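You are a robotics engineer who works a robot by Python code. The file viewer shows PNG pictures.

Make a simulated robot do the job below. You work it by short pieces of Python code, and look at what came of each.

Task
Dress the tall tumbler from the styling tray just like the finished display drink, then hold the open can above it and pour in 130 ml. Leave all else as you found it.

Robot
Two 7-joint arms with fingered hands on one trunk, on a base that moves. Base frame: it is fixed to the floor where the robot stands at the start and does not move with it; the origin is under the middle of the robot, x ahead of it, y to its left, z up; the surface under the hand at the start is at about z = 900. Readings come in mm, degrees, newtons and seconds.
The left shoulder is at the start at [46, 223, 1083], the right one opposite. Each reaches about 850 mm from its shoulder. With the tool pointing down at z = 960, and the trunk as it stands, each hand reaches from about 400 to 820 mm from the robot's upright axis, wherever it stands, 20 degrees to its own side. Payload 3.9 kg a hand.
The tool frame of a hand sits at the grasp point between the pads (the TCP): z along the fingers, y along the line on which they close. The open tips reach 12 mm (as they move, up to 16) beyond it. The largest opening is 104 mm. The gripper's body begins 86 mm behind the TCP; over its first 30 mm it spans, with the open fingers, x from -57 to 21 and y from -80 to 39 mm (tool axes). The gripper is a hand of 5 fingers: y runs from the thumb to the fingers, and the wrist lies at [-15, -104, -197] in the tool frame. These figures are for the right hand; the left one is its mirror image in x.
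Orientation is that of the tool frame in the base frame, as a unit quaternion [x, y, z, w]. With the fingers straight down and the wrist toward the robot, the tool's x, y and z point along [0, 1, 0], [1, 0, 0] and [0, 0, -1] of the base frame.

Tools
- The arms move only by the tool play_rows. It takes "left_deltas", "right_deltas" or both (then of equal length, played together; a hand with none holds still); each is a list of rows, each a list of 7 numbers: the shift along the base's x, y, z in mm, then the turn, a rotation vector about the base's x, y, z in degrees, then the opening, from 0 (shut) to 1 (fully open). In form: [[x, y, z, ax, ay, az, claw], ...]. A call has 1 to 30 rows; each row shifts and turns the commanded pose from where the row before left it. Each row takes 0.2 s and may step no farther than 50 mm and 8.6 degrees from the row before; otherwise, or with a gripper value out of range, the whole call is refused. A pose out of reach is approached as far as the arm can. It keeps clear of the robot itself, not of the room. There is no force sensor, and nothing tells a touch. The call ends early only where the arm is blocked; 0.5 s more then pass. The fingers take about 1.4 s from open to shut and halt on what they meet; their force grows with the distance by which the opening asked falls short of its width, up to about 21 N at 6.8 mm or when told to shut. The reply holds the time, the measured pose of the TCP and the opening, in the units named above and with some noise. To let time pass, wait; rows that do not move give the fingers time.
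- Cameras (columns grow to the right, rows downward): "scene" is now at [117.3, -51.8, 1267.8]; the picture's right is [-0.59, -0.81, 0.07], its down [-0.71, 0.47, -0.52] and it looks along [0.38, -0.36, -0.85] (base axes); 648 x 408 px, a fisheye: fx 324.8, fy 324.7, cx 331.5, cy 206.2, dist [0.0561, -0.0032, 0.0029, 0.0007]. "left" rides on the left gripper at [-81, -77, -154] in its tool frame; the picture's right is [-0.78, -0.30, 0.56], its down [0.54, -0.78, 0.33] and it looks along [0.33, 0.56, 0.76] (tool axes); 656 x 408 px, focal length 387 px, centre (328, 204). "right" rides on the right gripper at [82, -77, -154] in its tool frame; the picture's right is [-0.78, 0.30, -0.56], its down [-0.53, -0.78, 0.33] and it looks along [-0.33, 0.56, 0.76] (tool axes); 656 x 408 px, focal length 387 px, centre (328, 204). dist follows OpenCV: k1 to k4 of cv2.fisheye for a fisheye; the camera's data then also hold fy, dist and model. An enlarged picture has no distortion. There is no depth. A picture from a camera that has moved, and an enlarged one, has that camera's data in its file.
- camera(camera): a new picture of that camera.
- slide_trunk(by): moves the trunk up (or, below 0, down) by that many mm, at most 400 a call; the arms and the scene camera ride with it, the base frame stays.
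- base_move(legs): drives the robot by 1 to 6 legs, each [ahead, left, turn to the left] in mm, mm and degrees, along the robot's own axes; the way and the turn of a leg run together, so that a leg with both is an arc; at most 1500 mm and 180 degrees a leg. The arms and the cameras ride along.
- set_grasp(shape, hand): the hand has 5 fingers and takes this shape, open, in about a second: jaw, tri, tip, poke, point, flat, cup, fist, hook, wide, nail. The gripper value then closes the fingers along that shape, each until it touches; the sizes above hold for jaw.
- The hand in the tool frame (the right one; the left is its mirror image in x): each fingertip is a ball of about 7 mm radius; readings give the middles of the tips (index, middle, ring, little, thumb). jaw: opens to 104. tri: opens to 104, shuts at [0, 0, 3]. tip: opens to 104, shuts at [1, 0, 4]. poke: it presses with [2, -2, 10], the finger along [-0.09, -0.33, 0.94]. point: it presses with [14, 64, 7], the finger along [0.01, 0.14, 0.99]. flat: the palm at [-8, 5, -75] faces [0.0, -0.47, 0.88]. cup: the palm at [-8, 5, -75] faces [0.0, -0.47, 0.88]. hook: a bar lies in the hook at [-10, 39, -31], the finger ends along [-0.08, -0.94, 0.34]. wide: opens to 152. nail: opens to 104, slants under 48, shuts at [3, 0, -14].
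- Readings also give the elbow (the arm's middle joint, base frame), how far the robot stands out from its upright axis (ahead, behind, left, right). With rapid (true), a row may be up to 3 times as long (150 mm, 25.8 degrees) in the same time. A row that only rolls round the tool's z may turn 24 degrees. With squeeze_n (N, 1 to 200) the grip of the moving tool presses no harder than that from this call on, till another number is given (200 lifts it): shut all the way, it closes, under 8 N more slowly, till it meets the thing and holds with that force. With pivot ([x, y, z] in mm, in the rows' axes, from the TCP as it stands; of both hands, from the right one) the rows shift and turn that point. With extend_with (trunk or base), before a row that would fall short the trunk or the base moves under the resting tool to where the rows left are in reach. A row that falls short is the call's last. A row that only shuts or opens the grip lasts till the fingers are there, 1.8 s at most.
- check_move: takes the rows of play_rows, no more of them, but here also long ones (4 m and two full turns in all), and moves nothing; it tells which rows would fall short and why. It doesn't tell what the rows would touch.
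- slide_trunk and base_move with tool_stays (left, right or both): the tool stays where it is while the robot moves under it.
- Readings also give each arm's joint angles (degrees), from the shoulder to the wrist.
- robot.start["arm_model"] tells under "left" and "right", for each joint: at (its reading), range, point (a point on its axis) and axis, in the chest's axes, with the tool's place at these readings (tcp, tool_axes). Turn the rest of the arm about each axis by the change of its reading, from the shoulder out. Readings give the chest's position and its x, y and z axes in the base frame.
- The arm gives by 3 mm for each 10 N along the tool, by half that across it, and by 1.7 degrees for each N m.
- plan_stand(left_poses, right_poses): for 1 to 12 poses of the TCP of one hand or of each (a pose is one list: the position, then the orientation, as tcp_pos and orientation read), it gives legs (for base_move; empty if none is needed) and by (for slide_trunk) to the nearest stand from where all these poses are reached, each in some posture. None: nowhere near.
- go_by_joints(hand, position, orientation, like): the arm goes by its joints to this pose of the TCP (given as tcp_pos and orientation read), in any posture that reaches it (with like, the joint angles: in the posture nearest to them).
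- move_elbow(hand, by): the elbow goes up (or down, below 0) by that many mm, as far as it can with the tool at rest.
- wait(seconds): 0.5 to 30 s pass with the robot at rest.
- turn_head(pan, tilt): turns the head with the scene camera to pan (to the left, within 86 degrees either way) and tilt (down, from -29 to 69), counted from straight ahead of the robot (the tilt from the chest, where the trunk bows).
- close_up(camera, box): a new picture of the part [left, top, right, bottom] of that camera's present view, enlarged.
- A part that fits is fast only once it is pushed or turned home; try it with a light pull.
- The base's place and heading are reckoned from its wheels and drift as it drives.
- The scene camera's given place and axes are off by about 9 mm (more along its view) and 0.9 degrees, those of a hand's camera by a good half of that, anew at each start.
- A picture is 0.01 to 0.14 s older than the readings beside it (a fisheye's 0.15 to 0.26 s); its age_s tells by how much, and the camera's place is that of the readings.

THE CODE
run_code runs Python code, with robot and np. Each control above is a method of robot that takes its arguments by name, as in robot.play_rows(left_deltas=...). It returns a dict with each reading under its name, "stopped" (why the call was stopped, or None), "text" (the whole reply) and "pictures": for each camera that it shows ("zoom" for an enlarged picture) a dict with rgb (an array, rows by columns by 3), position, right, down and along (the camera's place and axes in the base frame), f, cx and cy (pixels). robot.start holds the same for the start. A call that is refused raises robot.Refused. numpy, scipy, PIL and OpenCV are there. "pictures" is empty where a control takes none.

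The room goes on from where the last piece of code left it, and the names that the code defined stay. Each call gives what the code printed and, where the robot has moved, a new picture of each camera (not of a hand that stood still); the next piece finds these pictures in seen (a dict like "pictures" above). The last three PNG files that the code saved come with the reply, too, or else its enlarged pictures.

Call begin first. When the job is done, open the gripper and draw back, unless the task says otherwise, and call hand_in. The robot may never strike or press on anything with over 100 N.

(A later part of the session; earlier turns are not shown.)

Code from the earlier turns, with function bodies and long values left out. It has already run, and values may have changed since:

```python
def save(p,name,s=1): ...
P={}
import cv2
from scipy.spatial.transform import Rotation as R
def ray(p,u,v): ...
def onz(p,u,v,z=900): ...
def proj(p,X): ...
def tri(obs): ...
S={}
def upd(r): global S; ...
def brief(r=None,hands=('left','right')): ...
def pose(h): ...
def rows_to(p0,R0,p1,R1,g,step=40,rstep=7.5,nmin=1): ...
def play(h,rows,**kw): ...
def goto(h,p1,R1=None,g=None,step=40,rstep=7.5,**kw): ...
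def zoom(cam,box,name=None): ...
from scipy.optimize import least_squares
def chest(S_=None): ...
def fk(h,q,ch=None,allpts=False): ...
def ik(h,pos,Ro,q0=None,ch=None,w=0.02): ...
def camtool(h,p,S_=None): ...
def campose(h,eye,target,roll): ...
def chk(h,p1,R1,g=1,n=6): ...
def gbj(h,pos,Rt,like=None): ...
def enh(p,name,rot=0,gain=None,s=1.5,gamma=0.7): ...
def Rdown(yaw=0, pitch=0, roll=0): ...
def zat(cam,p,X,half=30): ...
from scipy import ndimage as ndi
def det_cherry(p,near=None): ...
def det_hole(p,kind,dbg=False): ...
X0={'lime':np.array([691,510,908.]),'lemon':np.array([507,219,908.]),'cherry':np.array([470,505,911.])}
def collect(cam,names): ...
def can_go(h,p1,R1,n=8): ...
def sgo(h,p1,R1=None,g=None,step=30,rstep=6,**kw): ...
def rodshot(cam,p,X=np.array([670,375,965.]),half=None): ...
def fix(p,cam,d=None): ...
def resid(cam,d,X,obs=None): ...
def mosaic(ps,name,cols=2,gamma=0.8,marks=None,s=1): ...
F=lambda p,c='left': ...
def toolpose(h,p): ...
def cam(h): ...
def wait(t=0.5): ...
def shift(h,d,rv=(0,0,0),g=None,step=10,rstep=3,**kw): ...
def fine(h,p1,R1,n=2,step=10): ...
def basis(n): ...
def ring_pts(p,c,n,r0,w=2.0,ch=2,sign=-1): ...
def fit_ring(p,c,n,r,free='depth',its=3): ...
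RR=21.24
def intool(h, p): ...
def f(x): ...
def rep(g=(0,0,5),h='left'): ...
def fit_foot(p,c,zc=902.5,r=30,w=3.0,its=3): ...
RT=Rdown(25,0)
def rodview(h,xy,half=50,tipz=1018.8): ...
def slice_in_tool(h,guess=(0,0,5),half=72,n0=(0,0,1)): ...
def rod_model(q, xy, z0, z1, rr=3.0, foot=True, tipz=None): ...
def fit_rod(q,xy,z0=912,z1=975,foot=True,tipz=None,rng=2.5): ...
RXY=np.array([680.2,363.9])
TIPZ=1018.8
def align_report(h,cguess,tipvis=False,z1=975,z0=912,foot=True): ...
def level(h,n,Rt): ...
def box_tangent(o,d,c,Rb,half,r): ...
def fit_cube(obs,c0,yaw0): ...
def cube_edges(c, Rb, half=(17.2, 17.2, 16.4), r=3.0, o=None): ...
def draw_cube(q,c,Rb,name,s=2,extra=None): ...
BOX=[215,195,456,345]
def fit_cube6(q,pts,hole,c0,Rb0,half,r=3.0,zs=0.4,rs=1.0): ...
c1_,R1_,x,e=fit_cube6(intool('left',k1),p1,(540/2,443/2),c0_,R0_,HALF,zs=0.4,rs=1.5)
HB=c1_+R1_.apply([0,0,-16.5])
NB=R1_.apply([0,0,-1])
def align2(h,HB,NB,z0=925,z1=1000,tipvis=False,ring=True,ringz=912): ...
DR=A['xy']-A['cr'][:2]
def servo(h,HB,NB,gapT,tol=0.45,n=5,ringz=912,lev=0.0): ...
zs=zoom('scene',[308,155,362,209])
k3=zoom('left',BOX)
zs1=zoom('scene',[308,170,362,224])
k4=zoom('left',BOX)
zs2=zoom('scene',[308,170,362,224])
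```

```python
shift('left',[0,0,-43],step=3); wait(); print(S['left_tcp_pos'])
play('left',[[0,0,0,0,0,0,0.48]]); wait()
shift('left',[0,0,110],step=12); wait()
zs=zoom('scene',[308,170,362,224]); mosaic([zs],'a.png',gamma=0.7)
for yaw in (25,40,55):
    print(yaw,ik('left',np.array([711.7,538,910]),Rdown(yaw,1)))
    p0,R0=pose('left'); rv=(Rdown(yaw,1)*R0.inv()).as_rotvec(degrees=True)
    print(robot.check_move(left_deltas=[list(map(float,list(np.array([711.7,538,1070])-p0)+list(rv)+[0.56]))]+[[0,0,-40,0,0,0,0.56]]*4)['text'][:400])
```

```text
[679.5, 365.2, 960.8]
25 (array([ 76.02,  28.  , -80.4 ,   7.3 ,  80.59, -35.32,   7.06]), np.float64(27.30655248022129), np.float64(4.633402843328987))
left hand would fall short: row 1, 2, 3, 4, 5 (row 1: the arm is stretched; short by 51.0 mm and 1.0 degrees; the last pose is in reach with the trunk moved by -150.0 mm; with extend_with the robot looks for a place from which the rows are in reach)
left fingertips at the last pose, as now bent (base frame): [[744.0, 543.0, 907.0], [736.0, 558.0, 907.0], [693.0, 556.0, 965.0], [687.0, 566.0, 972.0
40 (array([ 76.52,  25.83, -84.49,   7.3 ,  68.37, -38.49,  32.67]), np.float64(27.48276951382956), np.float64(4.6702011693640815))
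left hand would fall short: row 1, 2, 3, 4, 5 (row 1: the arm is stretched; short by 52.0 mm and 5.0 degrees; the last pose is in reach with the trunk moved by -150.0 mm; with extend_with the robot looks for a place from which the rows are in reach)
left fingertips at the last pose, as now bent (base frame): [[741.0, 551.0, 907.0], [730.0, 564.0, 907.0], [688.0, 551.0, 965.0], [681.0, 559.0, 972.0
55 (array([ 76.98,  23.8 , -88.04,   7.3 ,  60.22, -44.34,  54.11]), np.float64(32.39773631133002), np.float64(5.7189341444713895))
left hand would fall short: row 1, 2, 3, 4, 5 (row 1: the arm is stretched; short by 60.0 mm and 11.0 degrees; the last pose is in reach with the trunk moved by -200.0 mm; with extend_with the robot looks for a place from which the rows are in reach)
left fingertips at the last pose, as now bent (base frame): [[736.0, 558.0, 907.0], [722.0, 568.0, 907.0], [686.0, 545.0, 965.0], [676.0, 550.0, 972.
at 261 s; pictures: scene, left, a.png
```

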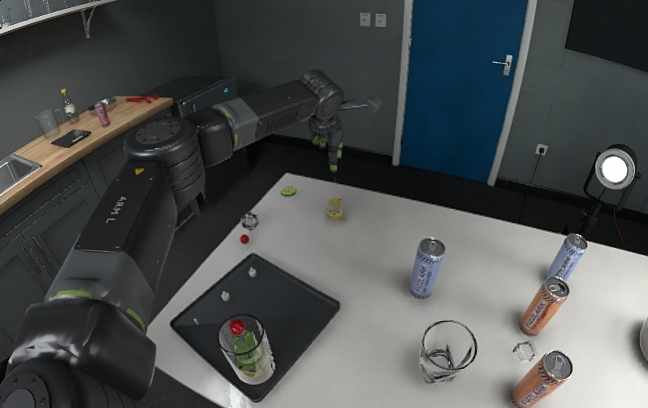

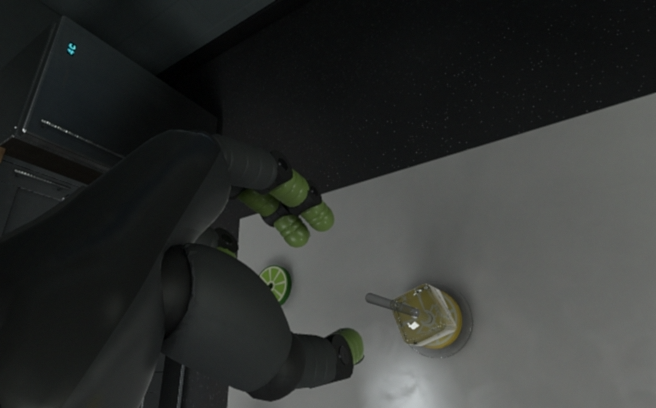

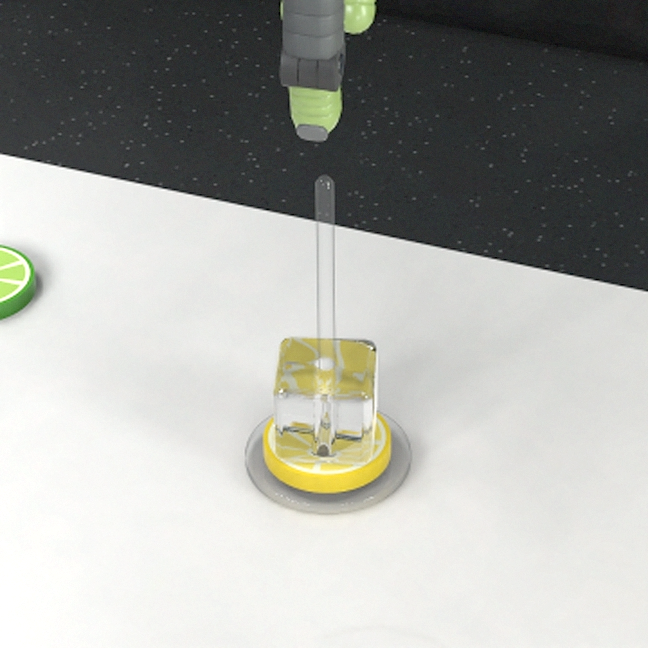

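```python
sgo('left',[600,450,1200],Rdown(25),g=0.56)
r=upd(robot.slide_trunk(by=-152)); brief(); print(S['chest position'],S['chest axes'],S['trunk travel left (down, up)'])
for yaw in (15,25,35):
    print(yaw,ik('left',np.array([711.7,538,910]),Rdown(yaw,1)))
    p0,R0=pose('left'); rv=(Rdown(yaw,1)*R0.inv()).as_rotvec(degrees=True)
    print(robot.check_move(left_deltas=[list(map(float,list(np.array([670,510,950])-p0)+list(rv)+[0.56]))]+[[41.7,28,-20,0,0,0,0.56],[0,0,-21,0,0,0,0.56]])['text'][:300])
```

```text
t 265.7 stopped None
left [598.5, 450.5, 1050.2] [0.537, 0.844, -0.001, -0.003] w 56.9 J [92.2, 52.9, -46.4, 77.0, 51.1, -97.6, 33.3] elb [257.8, 475.7, 1070.6]
right [331.7, -497.7, 1087.0] [0.706, 0.708, 0.001, -0.001] w 103.8 J [27.5, 76.2, 40.2, 108.9, 84.0, -115.2, 10.8] elb [84.3, -544.9, 1022.4]
[9.8, -1.0, 1081.2] [[0.9909, 0.0001, -0.1343], [0.0, 1.0, 0.0004], [0.1343, -0.0004, 0.9909]] [-197.0, 194.0]
15 (array([ 96.71,  31.62, -42.18,  10.01,  49.95, -59.03, -11.39]), np.float64(0.17951626726324893), np.float64(0.039933298512516))
every row is in reach
left fingertips at the last pose, as now bent (base frame): [[748.0, 537.0, 904.0], [745.0, 554.0, 904.0], [697.0, 559.0, 962.0], [693.0, 569.0, 969.0], [676.0, 527.0, 903.0]]
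25 (array([ 93.43,  34.93, -50.84,  21.61,  48.91, -61.68,   8.29]), np.float64(0.012344858702265801), np.float64(0.002781485889637801))
every row is in reach
left fingertips at the last pose, as now bent (base frame): [[748.0, 543.0, 904.0], [741.0, 559.0, 904.0], [694.0, 556.0, 962.0], [688.0, 565.0, 969.0], [679.0, 521.0, 903.0]]
35 (array([ 93.51,  34.21, -54.19,  23.29,  43.7 , -63.73,  22.37]), np.float64(0.009189187619217758), np.float64(0.0020965343794431862))
every row is in reach
left fingertips at the last pose, as now bent (base frame): [[746.0, 549.0, 904.0], [737.0, 564.0, 904.0], [691.0, 552.0, 962.0], [683.0, 561.0, 969.0], [682.0, 515.0, 903.0]]
at 266 s; pictures: scene, right, left
```

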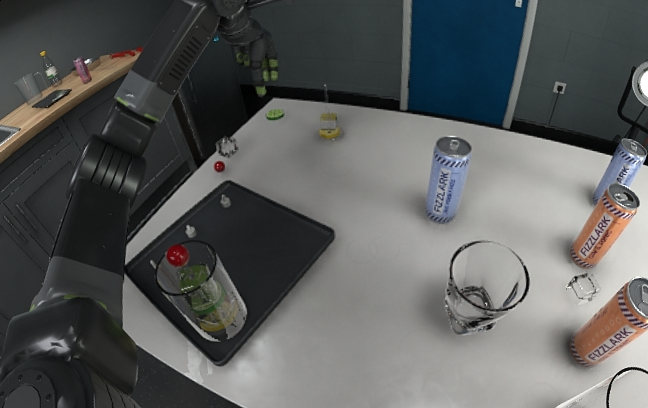

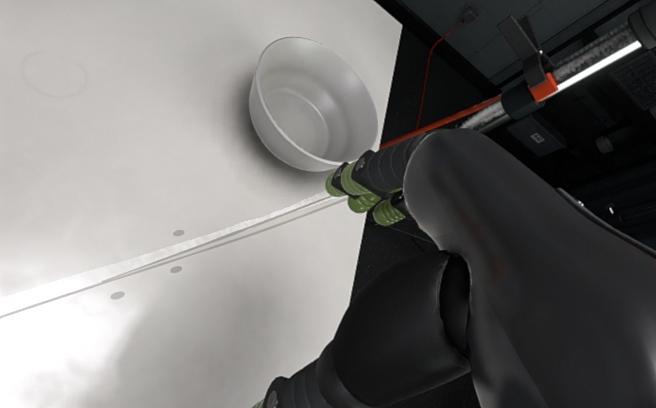

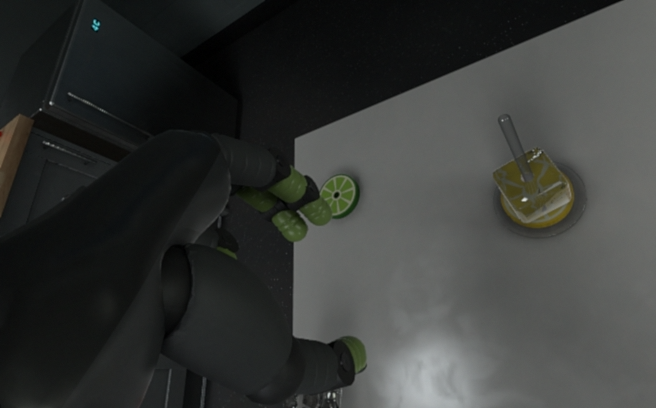

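```python
r=upd(robot.slide_trunk(by=115)); brief(); print(S['chest position'],S['chest axes'],S['stands out'])
upd(robot.turn_head(pan=0,tilt=69)); p=cam('scene'); P['down']=p; enh(p,'a.png',s=2); print(p['position'])
```

```text
t 267.7 stopped None
left [598.2, 449.2, 1163.4] [0.536, 0.844, 0.002, -0.001] w 56.9 J [79.1, 41.1, -28.0, 68.9, 33.7, -100.2, 23.3] elb [268.2, 431.5, 1162.0]
right [332.5, -497.5, 1201.0] [0.706, 0.708, 0.001, 0.001] w 103.8 J [28.7, 76.3, 28.0, 106.4, 81.5, -110.6, 10.3] elb [64.0, -546.7, 1147.9]
[-22.6, -0.8, 1199.8] [[0.9997, 0.0, -0.0246], [0.0, 1.0, 0.0005], [0.0246, -0.0005, 0.9997]] [660.0, 359.0, 515.0, 607.0]
[  62.4   -0.8 1369.9]
at 269 s; pictures: scene, right, left, a.png
```

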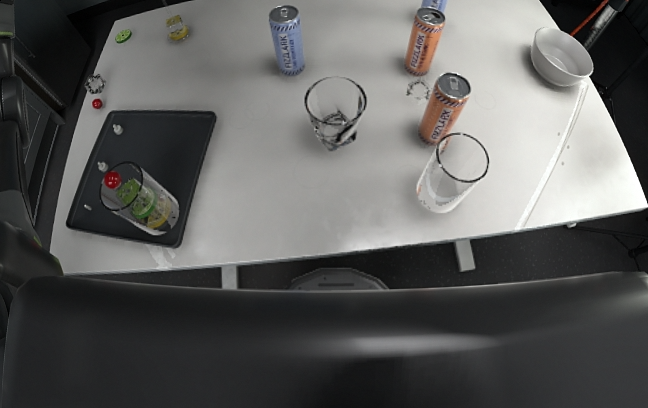

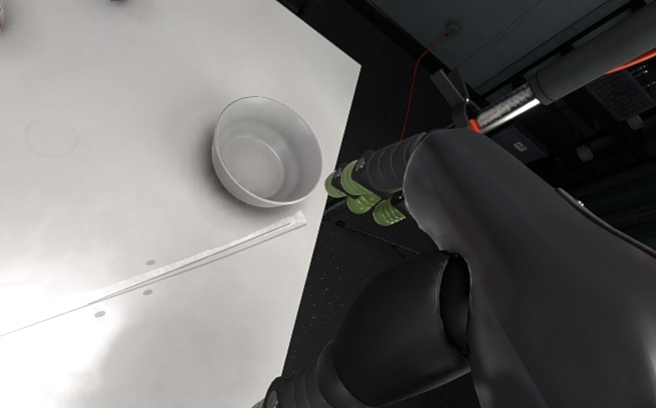

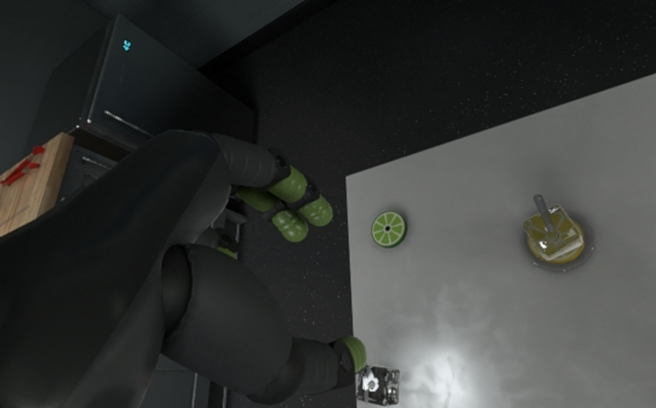

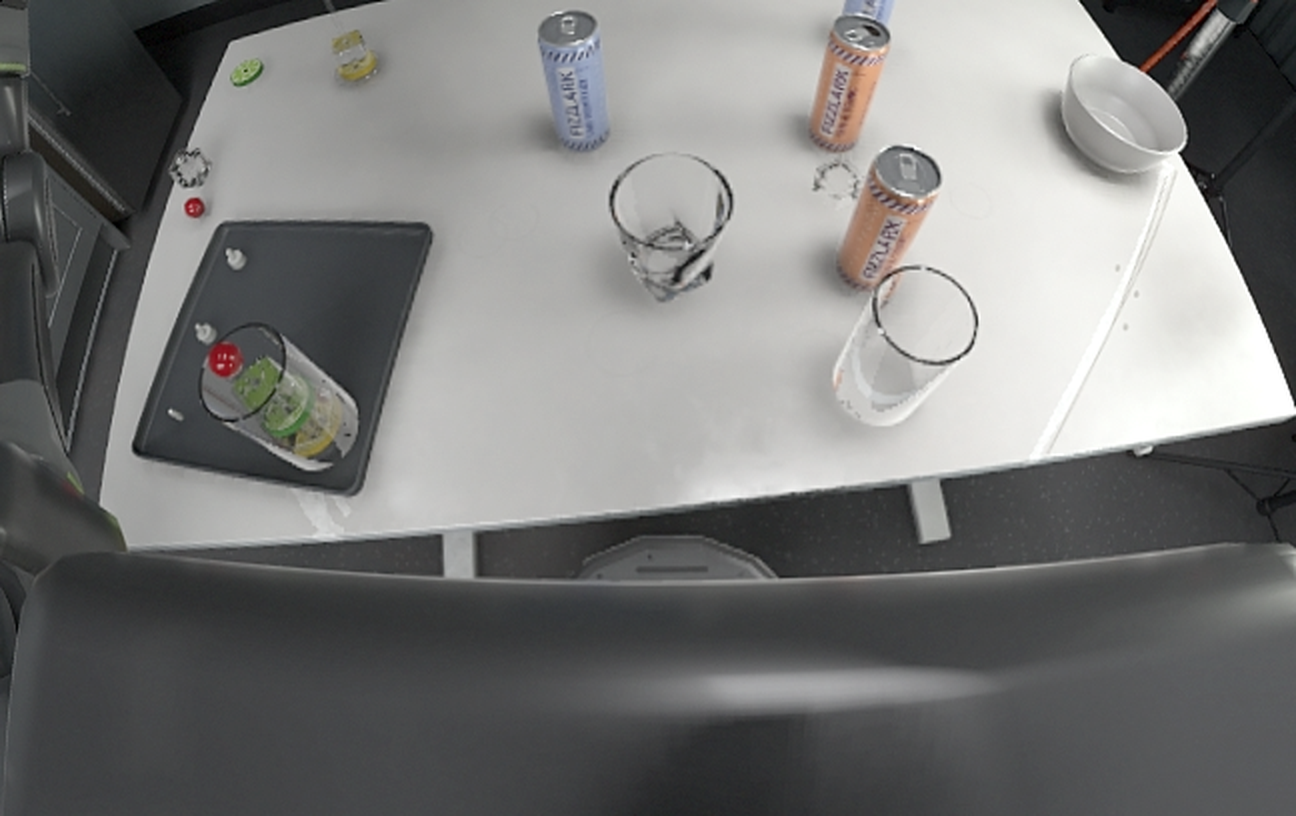

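```python
upd(robot.turn_head(pan=28,tilt=38))
r=upd(robot.base_move(legs=[[45,0,0]])); brief(); print(S['robot x, y, heading'],S['chest position'])
wait(); p=cam('left'); q=F(p)
z=zat('left',q,X0['lime'],half=40); qq=F(z); d=det_hole(z,'x'); c0=onz(qq,d[0],d[1],907); print(c0,fit_ring(qq,c0,[0,0,1],RR,'depth',its=4))
for yaw in (25,32):
    print(yaw,ik('left',np.array([711.7,538,910]),Rdown(yaw,1)))
    p0,R0=pose('left'); rv=(Rdown(yaw,1)*R0.inv()).as_rotvec(degrees=True)
    print(robot.check_move(left_deltas=[list(map(float,list(np.array([670,510,950])-p0)+list(rv)+[0.56]))]+[[41.7,28,-20,0,0,0,0.56],[0,0,-21,0,0,0,0.56]])['text'][:300])
```

```text
t 271.9 stopped None
left [645.4, 448.7, 1162.4] [0.536, 0.844, -0.001, -0.001] w 56.9 J [79.4, 41.0, -28.0, 68.5, 33.8, -100.3, 23.1] elb [314.5, 429.7, 1162.5]
right [381.6, -497.1, 1199.8] [0.707, 0.708, -0.001, -0.002] w 103.8 J [28.9, 76.9, 27.3, 106.0, 81.9, -110.3, 10.4] elb [110.4, -545.2, 1149.3]
[49.6, -5.4, -0.1] [25.4, -1.3, 1199.9]
[711.8  537.05 907.  ] (array([711.93, 537.34, 906.52]), array([-0., -0.,  1.]), 21.24, np.float64(0.028630252782772203), 120)
25 (array([ 69.53,  35.34, -35.39,  28.02,  39.17, -54.08,  10.14]), np.float64(0.004546644166996082), np.float64(0.0008575312146112653))
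every row is in reach
left fingertips at the last pose, as now bent (base frame): [[747.0, 544.0, 905.0], [740.0, 560.0, 905.0], [693.0, 557.0, 963.0], [688.0, 566.0, 970.0], [678.0, 522.0, 905.0]]
32 (array([ 69.71,  35.14, -38.72,  29.36,  35.3 , -55.54,  21.34]), np.float64(0.00421949793674548), np.float64(0.0006004046184535849))
every row is in reach
left fingertips at the last pose, as now bent (base frame): [[745.0, 549.0, 905.0], [737.0, 564.0, 905.0], [691.0, 555.0, 963.0], [684.0, 563.0, 970.0], [680.0, 518.0, 905.0]]
at 272 s; pictures: scene, right, left, 563_zoom.png
```

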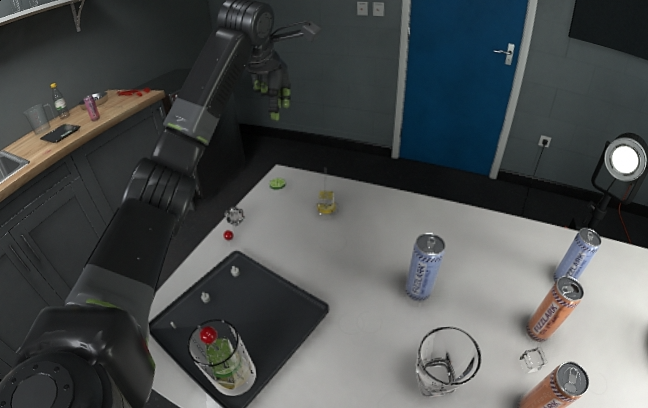

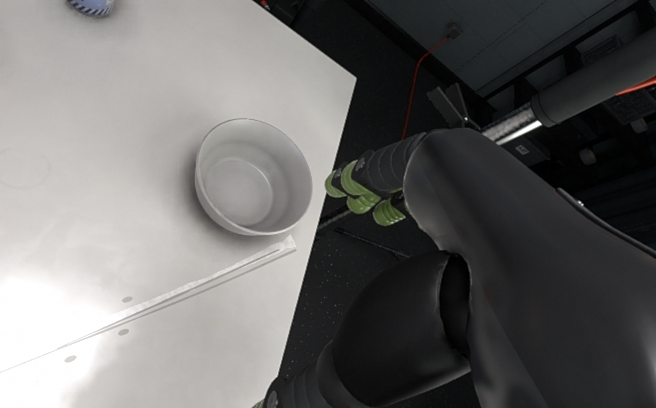

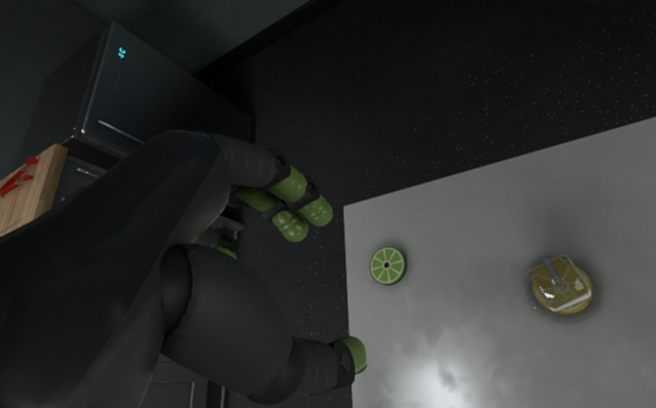

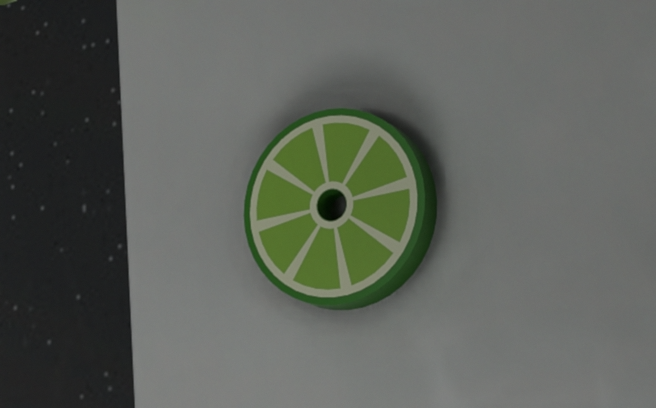

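```python
OBST={'display':(231,290,37,1055),'blueL':(530,85,27,1035),'short':(372,-2,45,1010),'orange1':(374,-175,27,1035),'tumbler':(260,-170,37,1025),'blueR':(680,-230,27,1035),'open':(538,-168,27,1035)}
def clearance(h,q=None,ch=None,skip=()):
    _,_,pts=fk(h,q if q is not None else S[h+'_joint angles'],ch,allpts=True)
    segs=[(pts[1],pts[3],55),(pts[3],pts[5],50)]; out=(1e9,None)
    for n,(x,y,r,zt) in OBST.items():
        if n in skip: continue
        for a,b,ra in segs:
            Xs=a+np.outer(np.linspace(0,1,30),b-a); dr=np.maximum(np.hypot(Xs[:,0]-x,Xs[:,1]-y)-r,0); dz=np.maximum(Xs[:,2]-zt,0)
            out=min(out,(round(float(np.hypot(dr,dz).min()-ra)),n))
    return out
upd(robot.move_elbow(hand='left',by=80)); print(S['left_elbow'],clearance('left'))
RL=Rdown(28,1.0)
for pos in ([690,520,1080],[700,530,1000],[711.8,537.3,960],[711.8,537.3,930]):
    if sgo('left',pos,RL,g=0.56,step=15) is None: break
    cl=clearance('left'); print(S['left_elbow'],cl)
    if cl[0]<30: break
wait(); c,n,z=rep((0,0,23)); mosaic([z],'a.png')
```

```text
[270.5, 473.2, 1239.4] (119, 'display')
[293.7, 457.0, 1204.7] (96, 'display')
[294.3, 453.5, 1176.0] (77, 'display')
[310.8, 428.4, 1153.3] (65, 'display')
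[315.5, 428.0, 1142.7] (57, 'display')
c [ 0.82 -0.27 24.97] tilt [ 0.01 -0.96] e 0.025 120 tcp [712.8, 537.4, 931.5] w 56.9 t 280.4
at 280 s; pictures: scene, left, a.png
```

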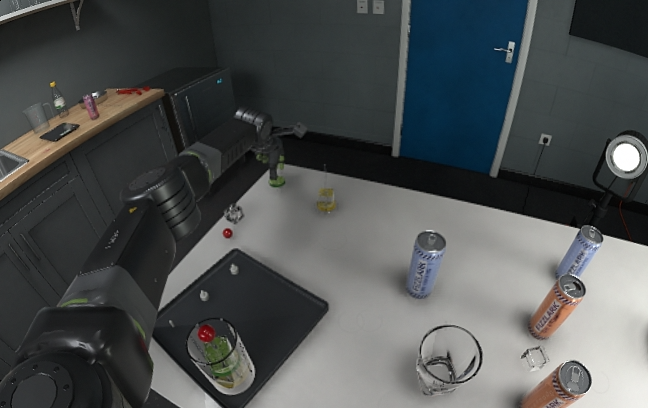

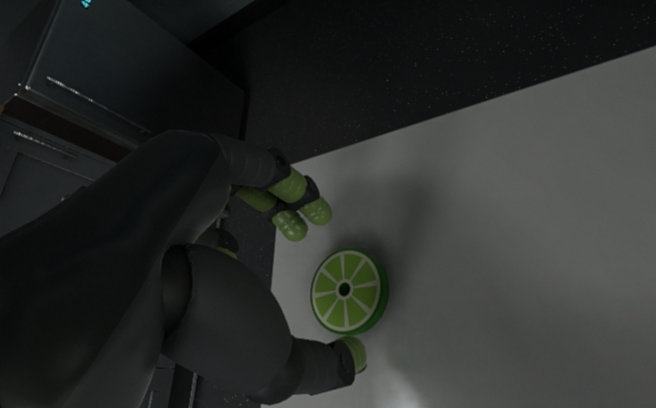

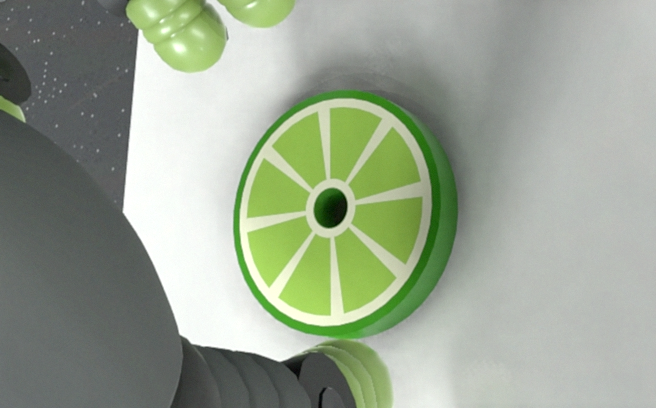

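```python
Rt=pose('left')[1]
shift('left',Rt.apply([c[0],c[1],c[2]-9]),step=5); wait()
c,n,z=rep((0,0,9))
shift('left',Rt.apply([c[0],c[1]+1,c[2]-3.5]),step=3); wait()
c,n,z=rep()
play('left',[[0,0,0,0,0,0,0.0]],squeeze_n=2); wait()
c,n,z1=rep(c); print(S['left_fingertips'])
shift('left',[0,0,8],step=2); wait()
c,n,z2=rep(c); wait(2); c,n,z3=rep(c); print(clearance('left'))
mosaic([z,z1,z2,z3],'a.png')
```

```text
c [-0.58  0.13  8.97] tilt [ 0.01 -0.99] e 0.021 120 tcp [710.6, 538.4, 915.2] w 56.9 t 282.2
c [-0.04 -0.31  5.8 ] tilt [ 0.09 -0.85] e 0.021 120 tcp [712.1, 538.5, 912.3] w 57.5 t 283.8
c [ 0.37 -3.7   6.23] tilt [ 0.06 -0.92] e 0.017 110 tcp [712.1, 537.7, 912.8] w 37.5 t 285.7
[[-8.3, 21.7, 4.4], [7.5, 22.8, 3.4], [25.1, -6.1, -58.3], [35.8, -8.0, -63.4], [-0.3, -32.4, 2.5]]
c [ 0.67 -3.4   6.38] tilt [-1.84 -1.59] e 0.024 108 tcp [712.2, 538.4, 918.1] w 37.6 t 287.4
c [ 0.69 -3.53  6.54] tilt [-0.9  -0.87] e 0.023 110 tcp [712.2, 538.3, 918.0] w 37.7 t 289.4
(52, 'display')
at 289 s; pictures: scene, left, a.png
```

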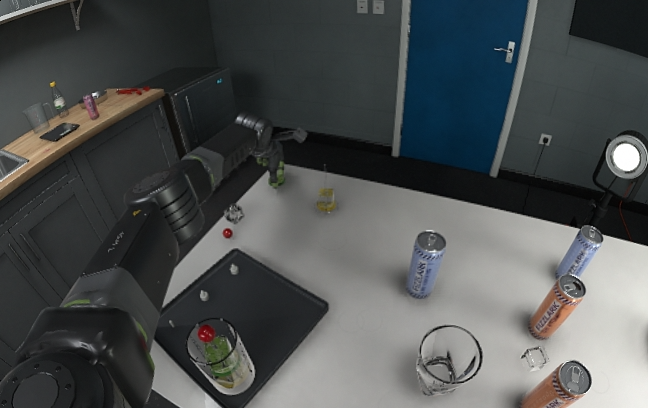

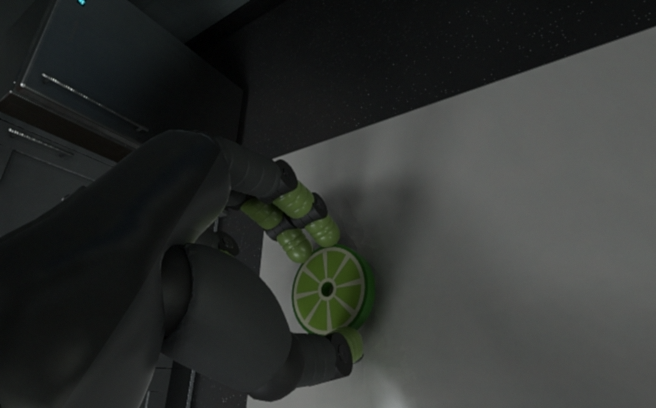

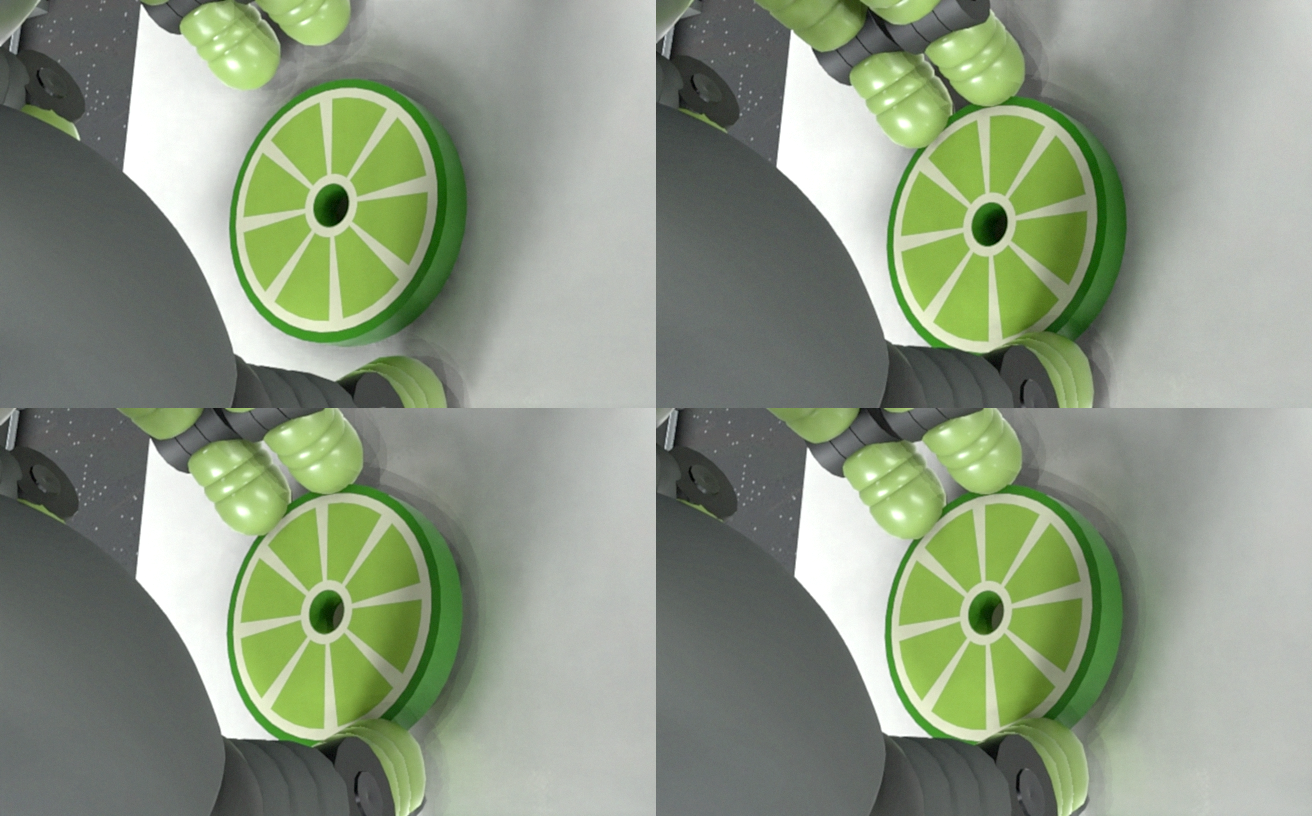

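```python
shift('left',[0,0,10],step=4)
sgo('left',[650,470,930],Rdown(25,1),step=8,rstep=1.5); wait(); c,n,z=rep(c); print(clearance('left'))
if c[2]<7.5:
    sgo('left',[640,440,1085],RT,step=12,rstep=1.5)
    sgo('left',[684,365,1085],RT,step=10,rstep=1.5); wait()
    c,n,z=rep(c); print(clearance('left'))
    HB=c+7*n; NB=n
    A=align2('left',HB,NB,z0=985,z1=1012,tipvis=True,ring=False); mosaic([A['z']],'b.png',marks=[A['uv'][::3]],s=2)
```

```text
c [ 0.53 -3.42  7.04] tilt [-2.97 -0.89] e 0.020 107 tcp [649.4, 467.7, 930.2] w 36.1 t 294.6
(74, 'display')
c [ 0.52 -3.4   7.11] tilt [-3.2  -0.87] e 0.023 106 tcp [682.6, 363.9, 1084.5] w 36.2 t 300.9
(93, 'display')
rod [680.1  362.95] (score 2.50) off [ 0.22 -1.41] | gap 48.9 tilt [-0.78  3.2 ]
at 301 s; pictures: scene, left, b.png
```

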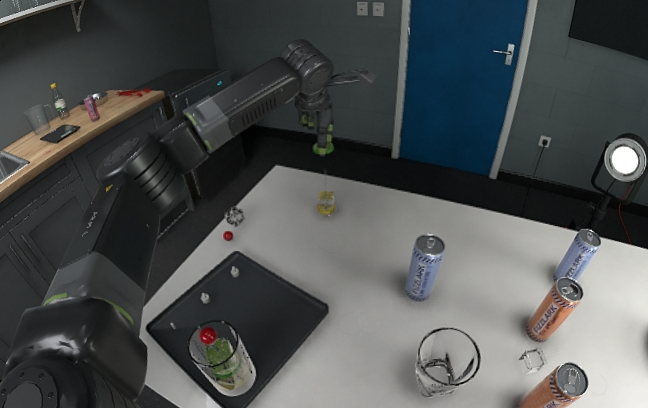

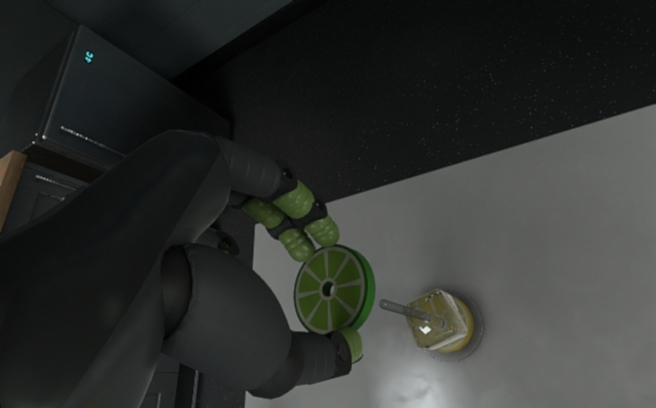

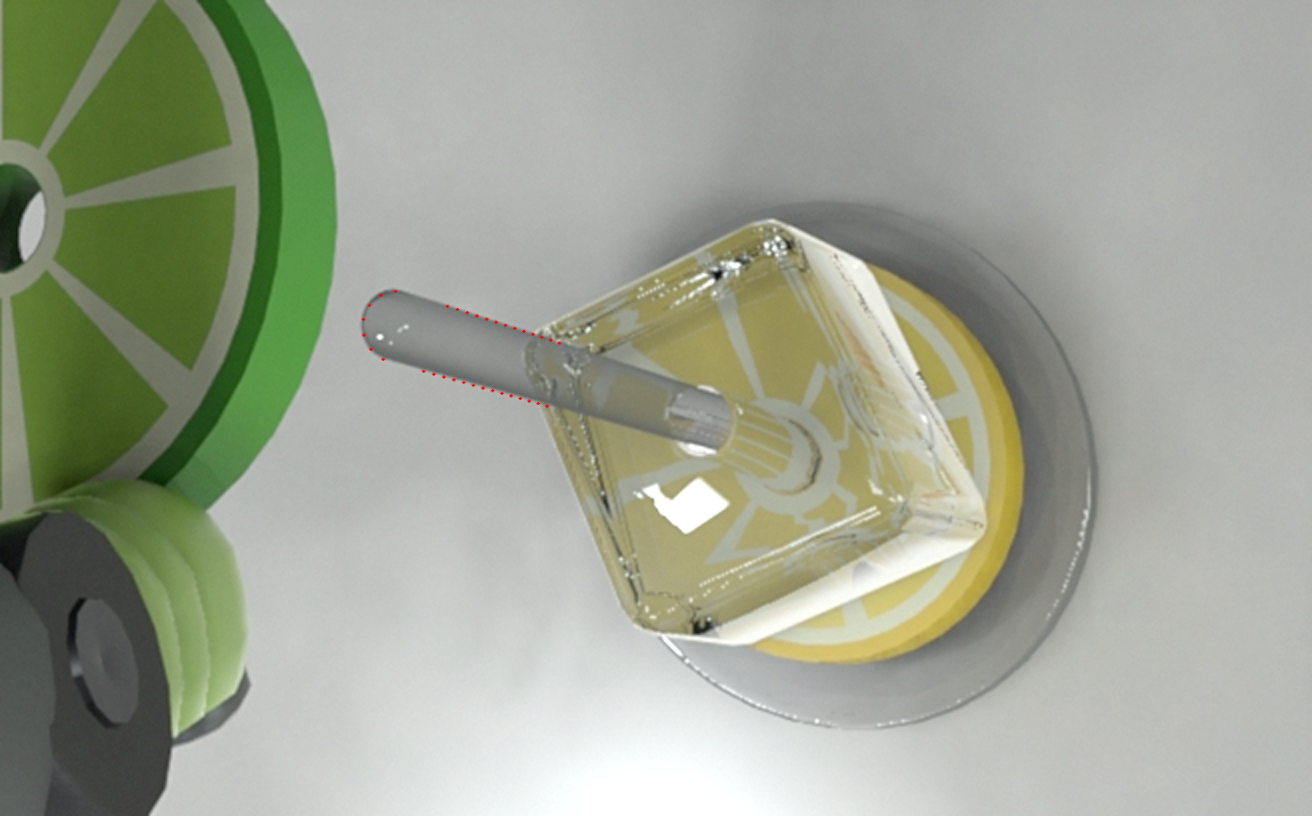

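```python
def fit_arc(q,xy,z=905.2,r=22.9,col='yellow'):
    a=q['rgb'].astype(np.float32); s=a.sum(2)+15
    img=((a[...,0]+a[...,1])/2-a[...,2])/s if col=='yellow' else (a[...,1]-(a[...,0]+a[...,2])/2)/s
    img=cv2.GaussianBlur(img,(0,0),0.8); o=q['position']; az=np.arctan2(o[1]-xy[1],o[0]-xy[0]); c=np.array(xy,float)
    for it in range(3):
        w=3.5 if it==0 else 1.0; rs=np.linspace(r-w,r+w,101); pts=[]
        for th in az+np.radians(np.arange(-75,76,2)):
            Xp=np.r_[c,z]+np.outer(rs,[np.cos(th),np.sin(th),0]); uv=proj(q,Xp)
            if uv.min()<2 or uv[:,0].max()>img.shape[1]-2 or uv[:,1].max()>img.shape[0]-2: continue
            pr=ndi.map_coordinates(img,[uv[:,1]-0.5,uv[:,0]-0.5],order=1); g=-ndi.gaussian_filter1d(pr,2,order=1)
            i=np.argmax(g)
            if pr[-8:].mean()<0.07 and pr.max()>0.12: pts.append(Xp[i])
        pts=np.array(pts)
        s_=least_squares(lambda x:np.hypot(pts[:,0]-x[0],pts[:,1]-x[1])-r,c,loss='cauchy',f_scale=0.1); c=s_.x
    return c,np.median(abs(s_.fun)),pts
def align3(h,HB,NB,col='yellow',z=905.2):
    p=cam(h); zf=zat(h,F(p,h),np.array([RXY[0],RXY[1],940]),half=62); q=F(zf,h); t,Rt=toolpose(h,zf); hb=t+Rt.apply(HB)
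    cr,e,pts=fit_arc(q,RXY,z=z,col=col)
    print('arc',cr,'e %.3f n %d'%(e,len(pts)),'off',cr+DR-hb[:2],'| gap %.1f'%(hb[2]-TIPZ-3),'tilt',np.degrees(Rt.apply(-np.array(NB))[:2]))
    return dict(hb=hb,cr=cr,z=zf,uv=proj(q,pts),Rt=Rt,q=q,gap=hb[2]-TIPZ-3)
def servo3(h,HB,NB,gapT,tol=0.5,n=5,lev=0.0,**kw):
    for i in range(n):
        A=align3(h,HB,NB,**kw)
        off=A['cr'][:2]+DR-A['hb'][:2]; dz=gapT-A['gap']
        if np.linalg.norm(off)>6: print('large offset, stop'); break
        if np.linalg.norm(off)<tol and abs(dz)<1.6 and not (lev and i==0): break
        if i==n-1: break
        rv=np.zeros(3)
        if lev and i==0:
            u=A['Rt'].apply(-np.array(NB)); rv=lev*np.degrees([u[1],-u[0],0]); off=off-np.cross(np.radians(rv),A['Rt'].apply(HB))[:2]
        shift(h,[0.8*off[0],0.8*off[1],dz if abs(dz)>1.6 else 0],rv,step=4,rstep=1); wait()
    return A
cr,e,pts=fit_arc(A['q'],A['xy']); print(cr,e,len(pts)); DR=A['xy']-cr; print(DR); RXY=A['xy'].copy()
A=servo3('left',HB,NB,12,lev=1.0)
c,n,z=rep(c); HB=c+7*n; NB=n
A=servo3('left',HB,NB,3)
mosaic([A['z']],'b.png',marks=[A['uv'][::3]])
ps=cam('scene'); zs=zoom('scene',[298,150,356,218]); mosaic([zs],'a.png',s=1.5,gamma=0.7)
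```

```text
[680.14 363.05] 0.03810426920919241 76
[-0.04 -0.1 ]
arc [680.15 363.04] e 0.037 n 76 off [ 0.24 -1.41] | gap 48.9 tilt [-0.78  3.2 ]
arc [680.44 363.8 ] e 0.037 n 76 off [1.1  0.19] | gap 13.0 tilt [0. 0.]
arc [679.86 362.42] e 0.039 n 76 off [ 0.6  -0.59] | gap 12.6 tilt [-0.11  0.15]
arc [679.91 362.34] e 0.041 n 76 off [ 0.39 -0.67] | gap 12.7 tilt [-0.1   0.15]
arc [678.26 362.45] e 0.038 n 76 off [-0.25  0.68] | gap 12.3 tilt [-0.08  0.06]
c [ 0.95 -3.48  6.98] tilt [-1.16 -0.62] e 0.022 108 tcp [681.9, 362.3, 1049.2] w 37.1 t 306.5
arc [678.26 362.46] e 0.038 n 76 off [0.08 0.1 ] | gap 12.4 tilt [ 0.55 -1.89]
arc [678.78 362.2 ] e 0.039 n 76 off [-0.51  1.06] | gap 5.4 tilt [ 0.58 -1.94]
arc [679.89 361.87] e 0.038 n 76 off [0.36 0.38] | gap 2.9 tilt [ 0.62 -1.98]
arc [680.11 362.29] e 0.036 n 76 off [ 0.28 -1.24] | gap 1.2 tilt [ 0.53 -1.9 ]
arc [679.19 362.81] e 0.040 n 76 off [-0.62 -0.03] | gap 4.4 tilt [ 0.58 -1.89]
at 311 s; pictures: scene, left, b.png, a.png
```

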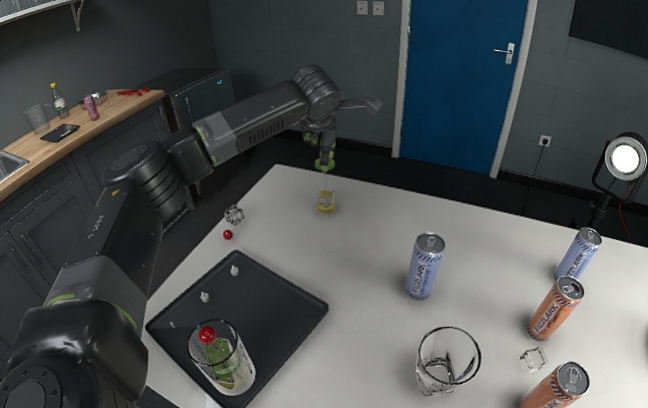

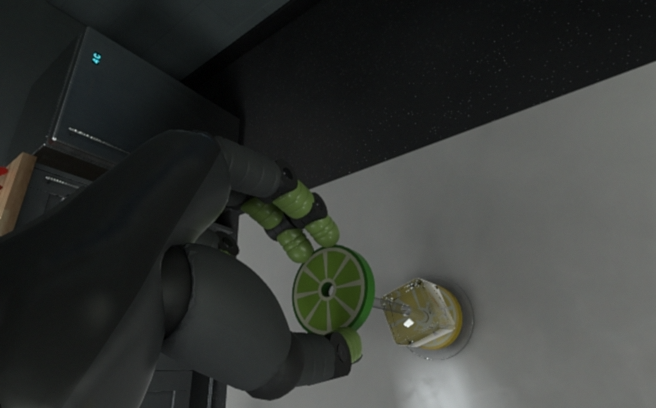

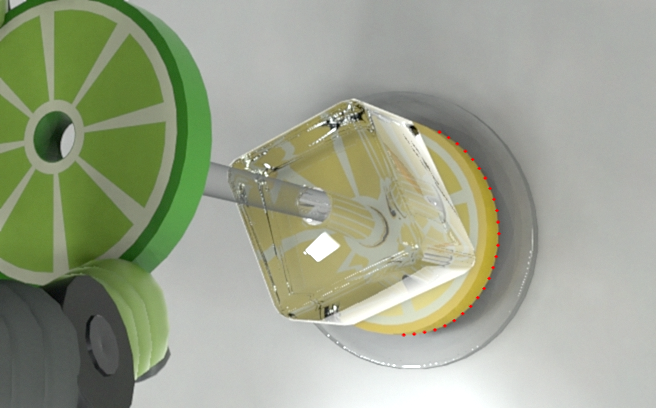

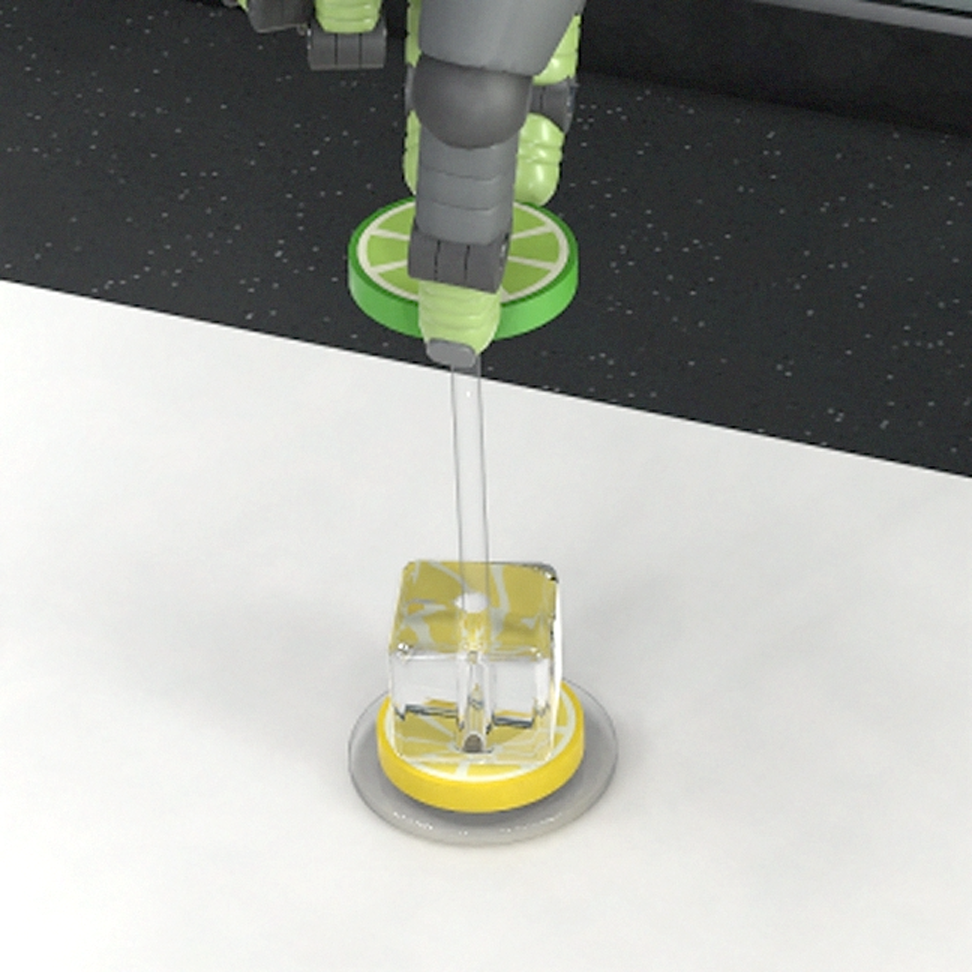

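```python
c,n,z0=rep(c)
shift('left',[-0.3,0,-8],step=1.5); wait(); c2,n,z1=rep(c)
if abs(c2[2]-c[2])<1:
    shift('left',[0,0,-9],step=1.5); wait(); c,n,z2=rep(c); mosaic([z1,z2],'a.png')
else: mosaic([z0,z1],'a.png')
```

```text
c [ 0.94 -3.5   6.98] tilt [-1.17 -0.66] e 0.020 108 tcp [682.9, 362.4, 1038.3] w 37.1 t 311.2
c [-23.88 -25.99  14.84] tilt [ 13.91 -12.1 ] e 0.308 32 tcp [683.7, 362.4, 1030.8] w 12.0 t 313.5
at 314 s; pictures: scene, left, a.png
```

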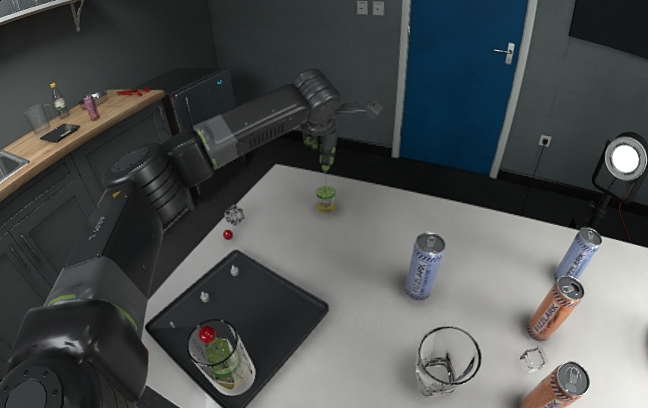

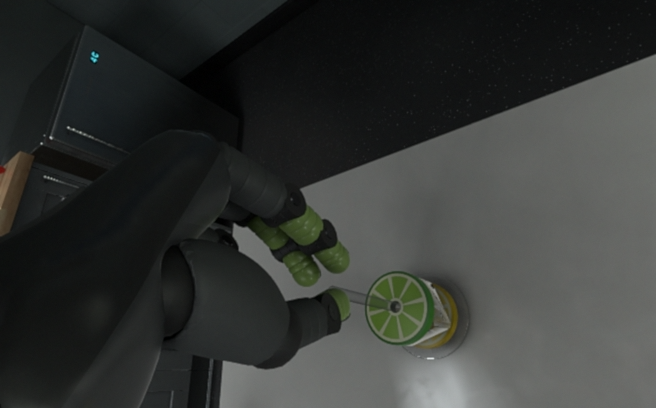

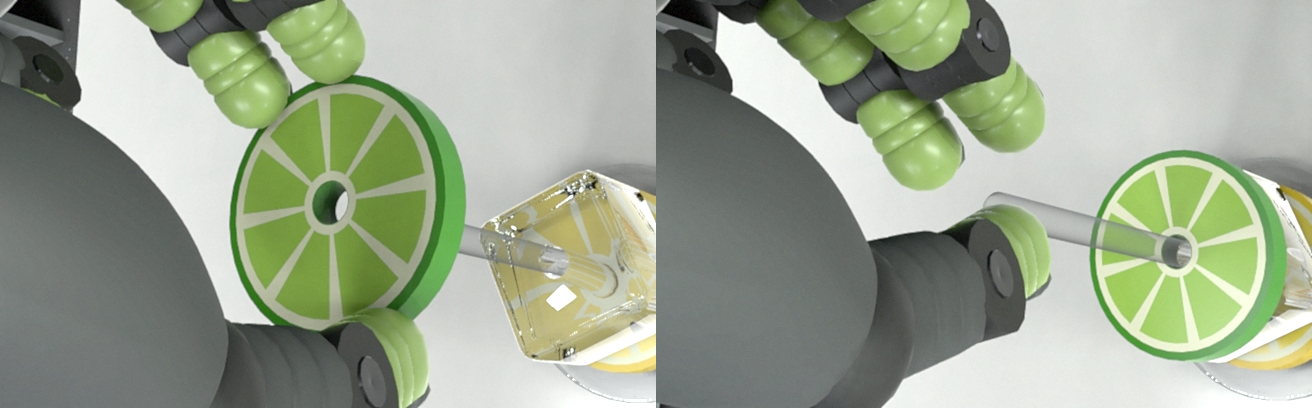

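```python
play('left',[[0,0,8,0,0,0,0.5],[0,0,15,0,0,0,0.55],[0,0,15,0,0,0,0.55],[0,0,15,0,0,0,0.55]]); wait()
zs=zoom('scene',[298,160,356,218]); mosaic([zs],'b.png',gamma=0.7)
CB=np.array([538.4,541.2,916.4]); RB=Rdown(-4)
sgo('left',[560,520,1080],RB); print(S['left_elbow'],clearance('left'))
sgo('left',[CB[0],CB[1],1000],RB,step=15); sgo('left',[CB[0],CB[1],955],RB,step=12); wait(); print(S['left_elbow'],clearance('left'))
p=cam('left'); z=zat('left',F(p),CB,half=70); draw_cube(F(z),CB,R.from_euler('z',-4,degrees=True),'a.png'); print(toolpose('left',p)[0],S['left_tcp_pos'])
```

```text
[162.5, 536.7, 1196.7] (120, 'display')
[135.6, 542.0, 1175.5] (120, 'display')
[538.1  541.47 955.47] [538.6, 539.4, 955.8]
at 321 s; pictures: scene, left, b.png, a.png
```

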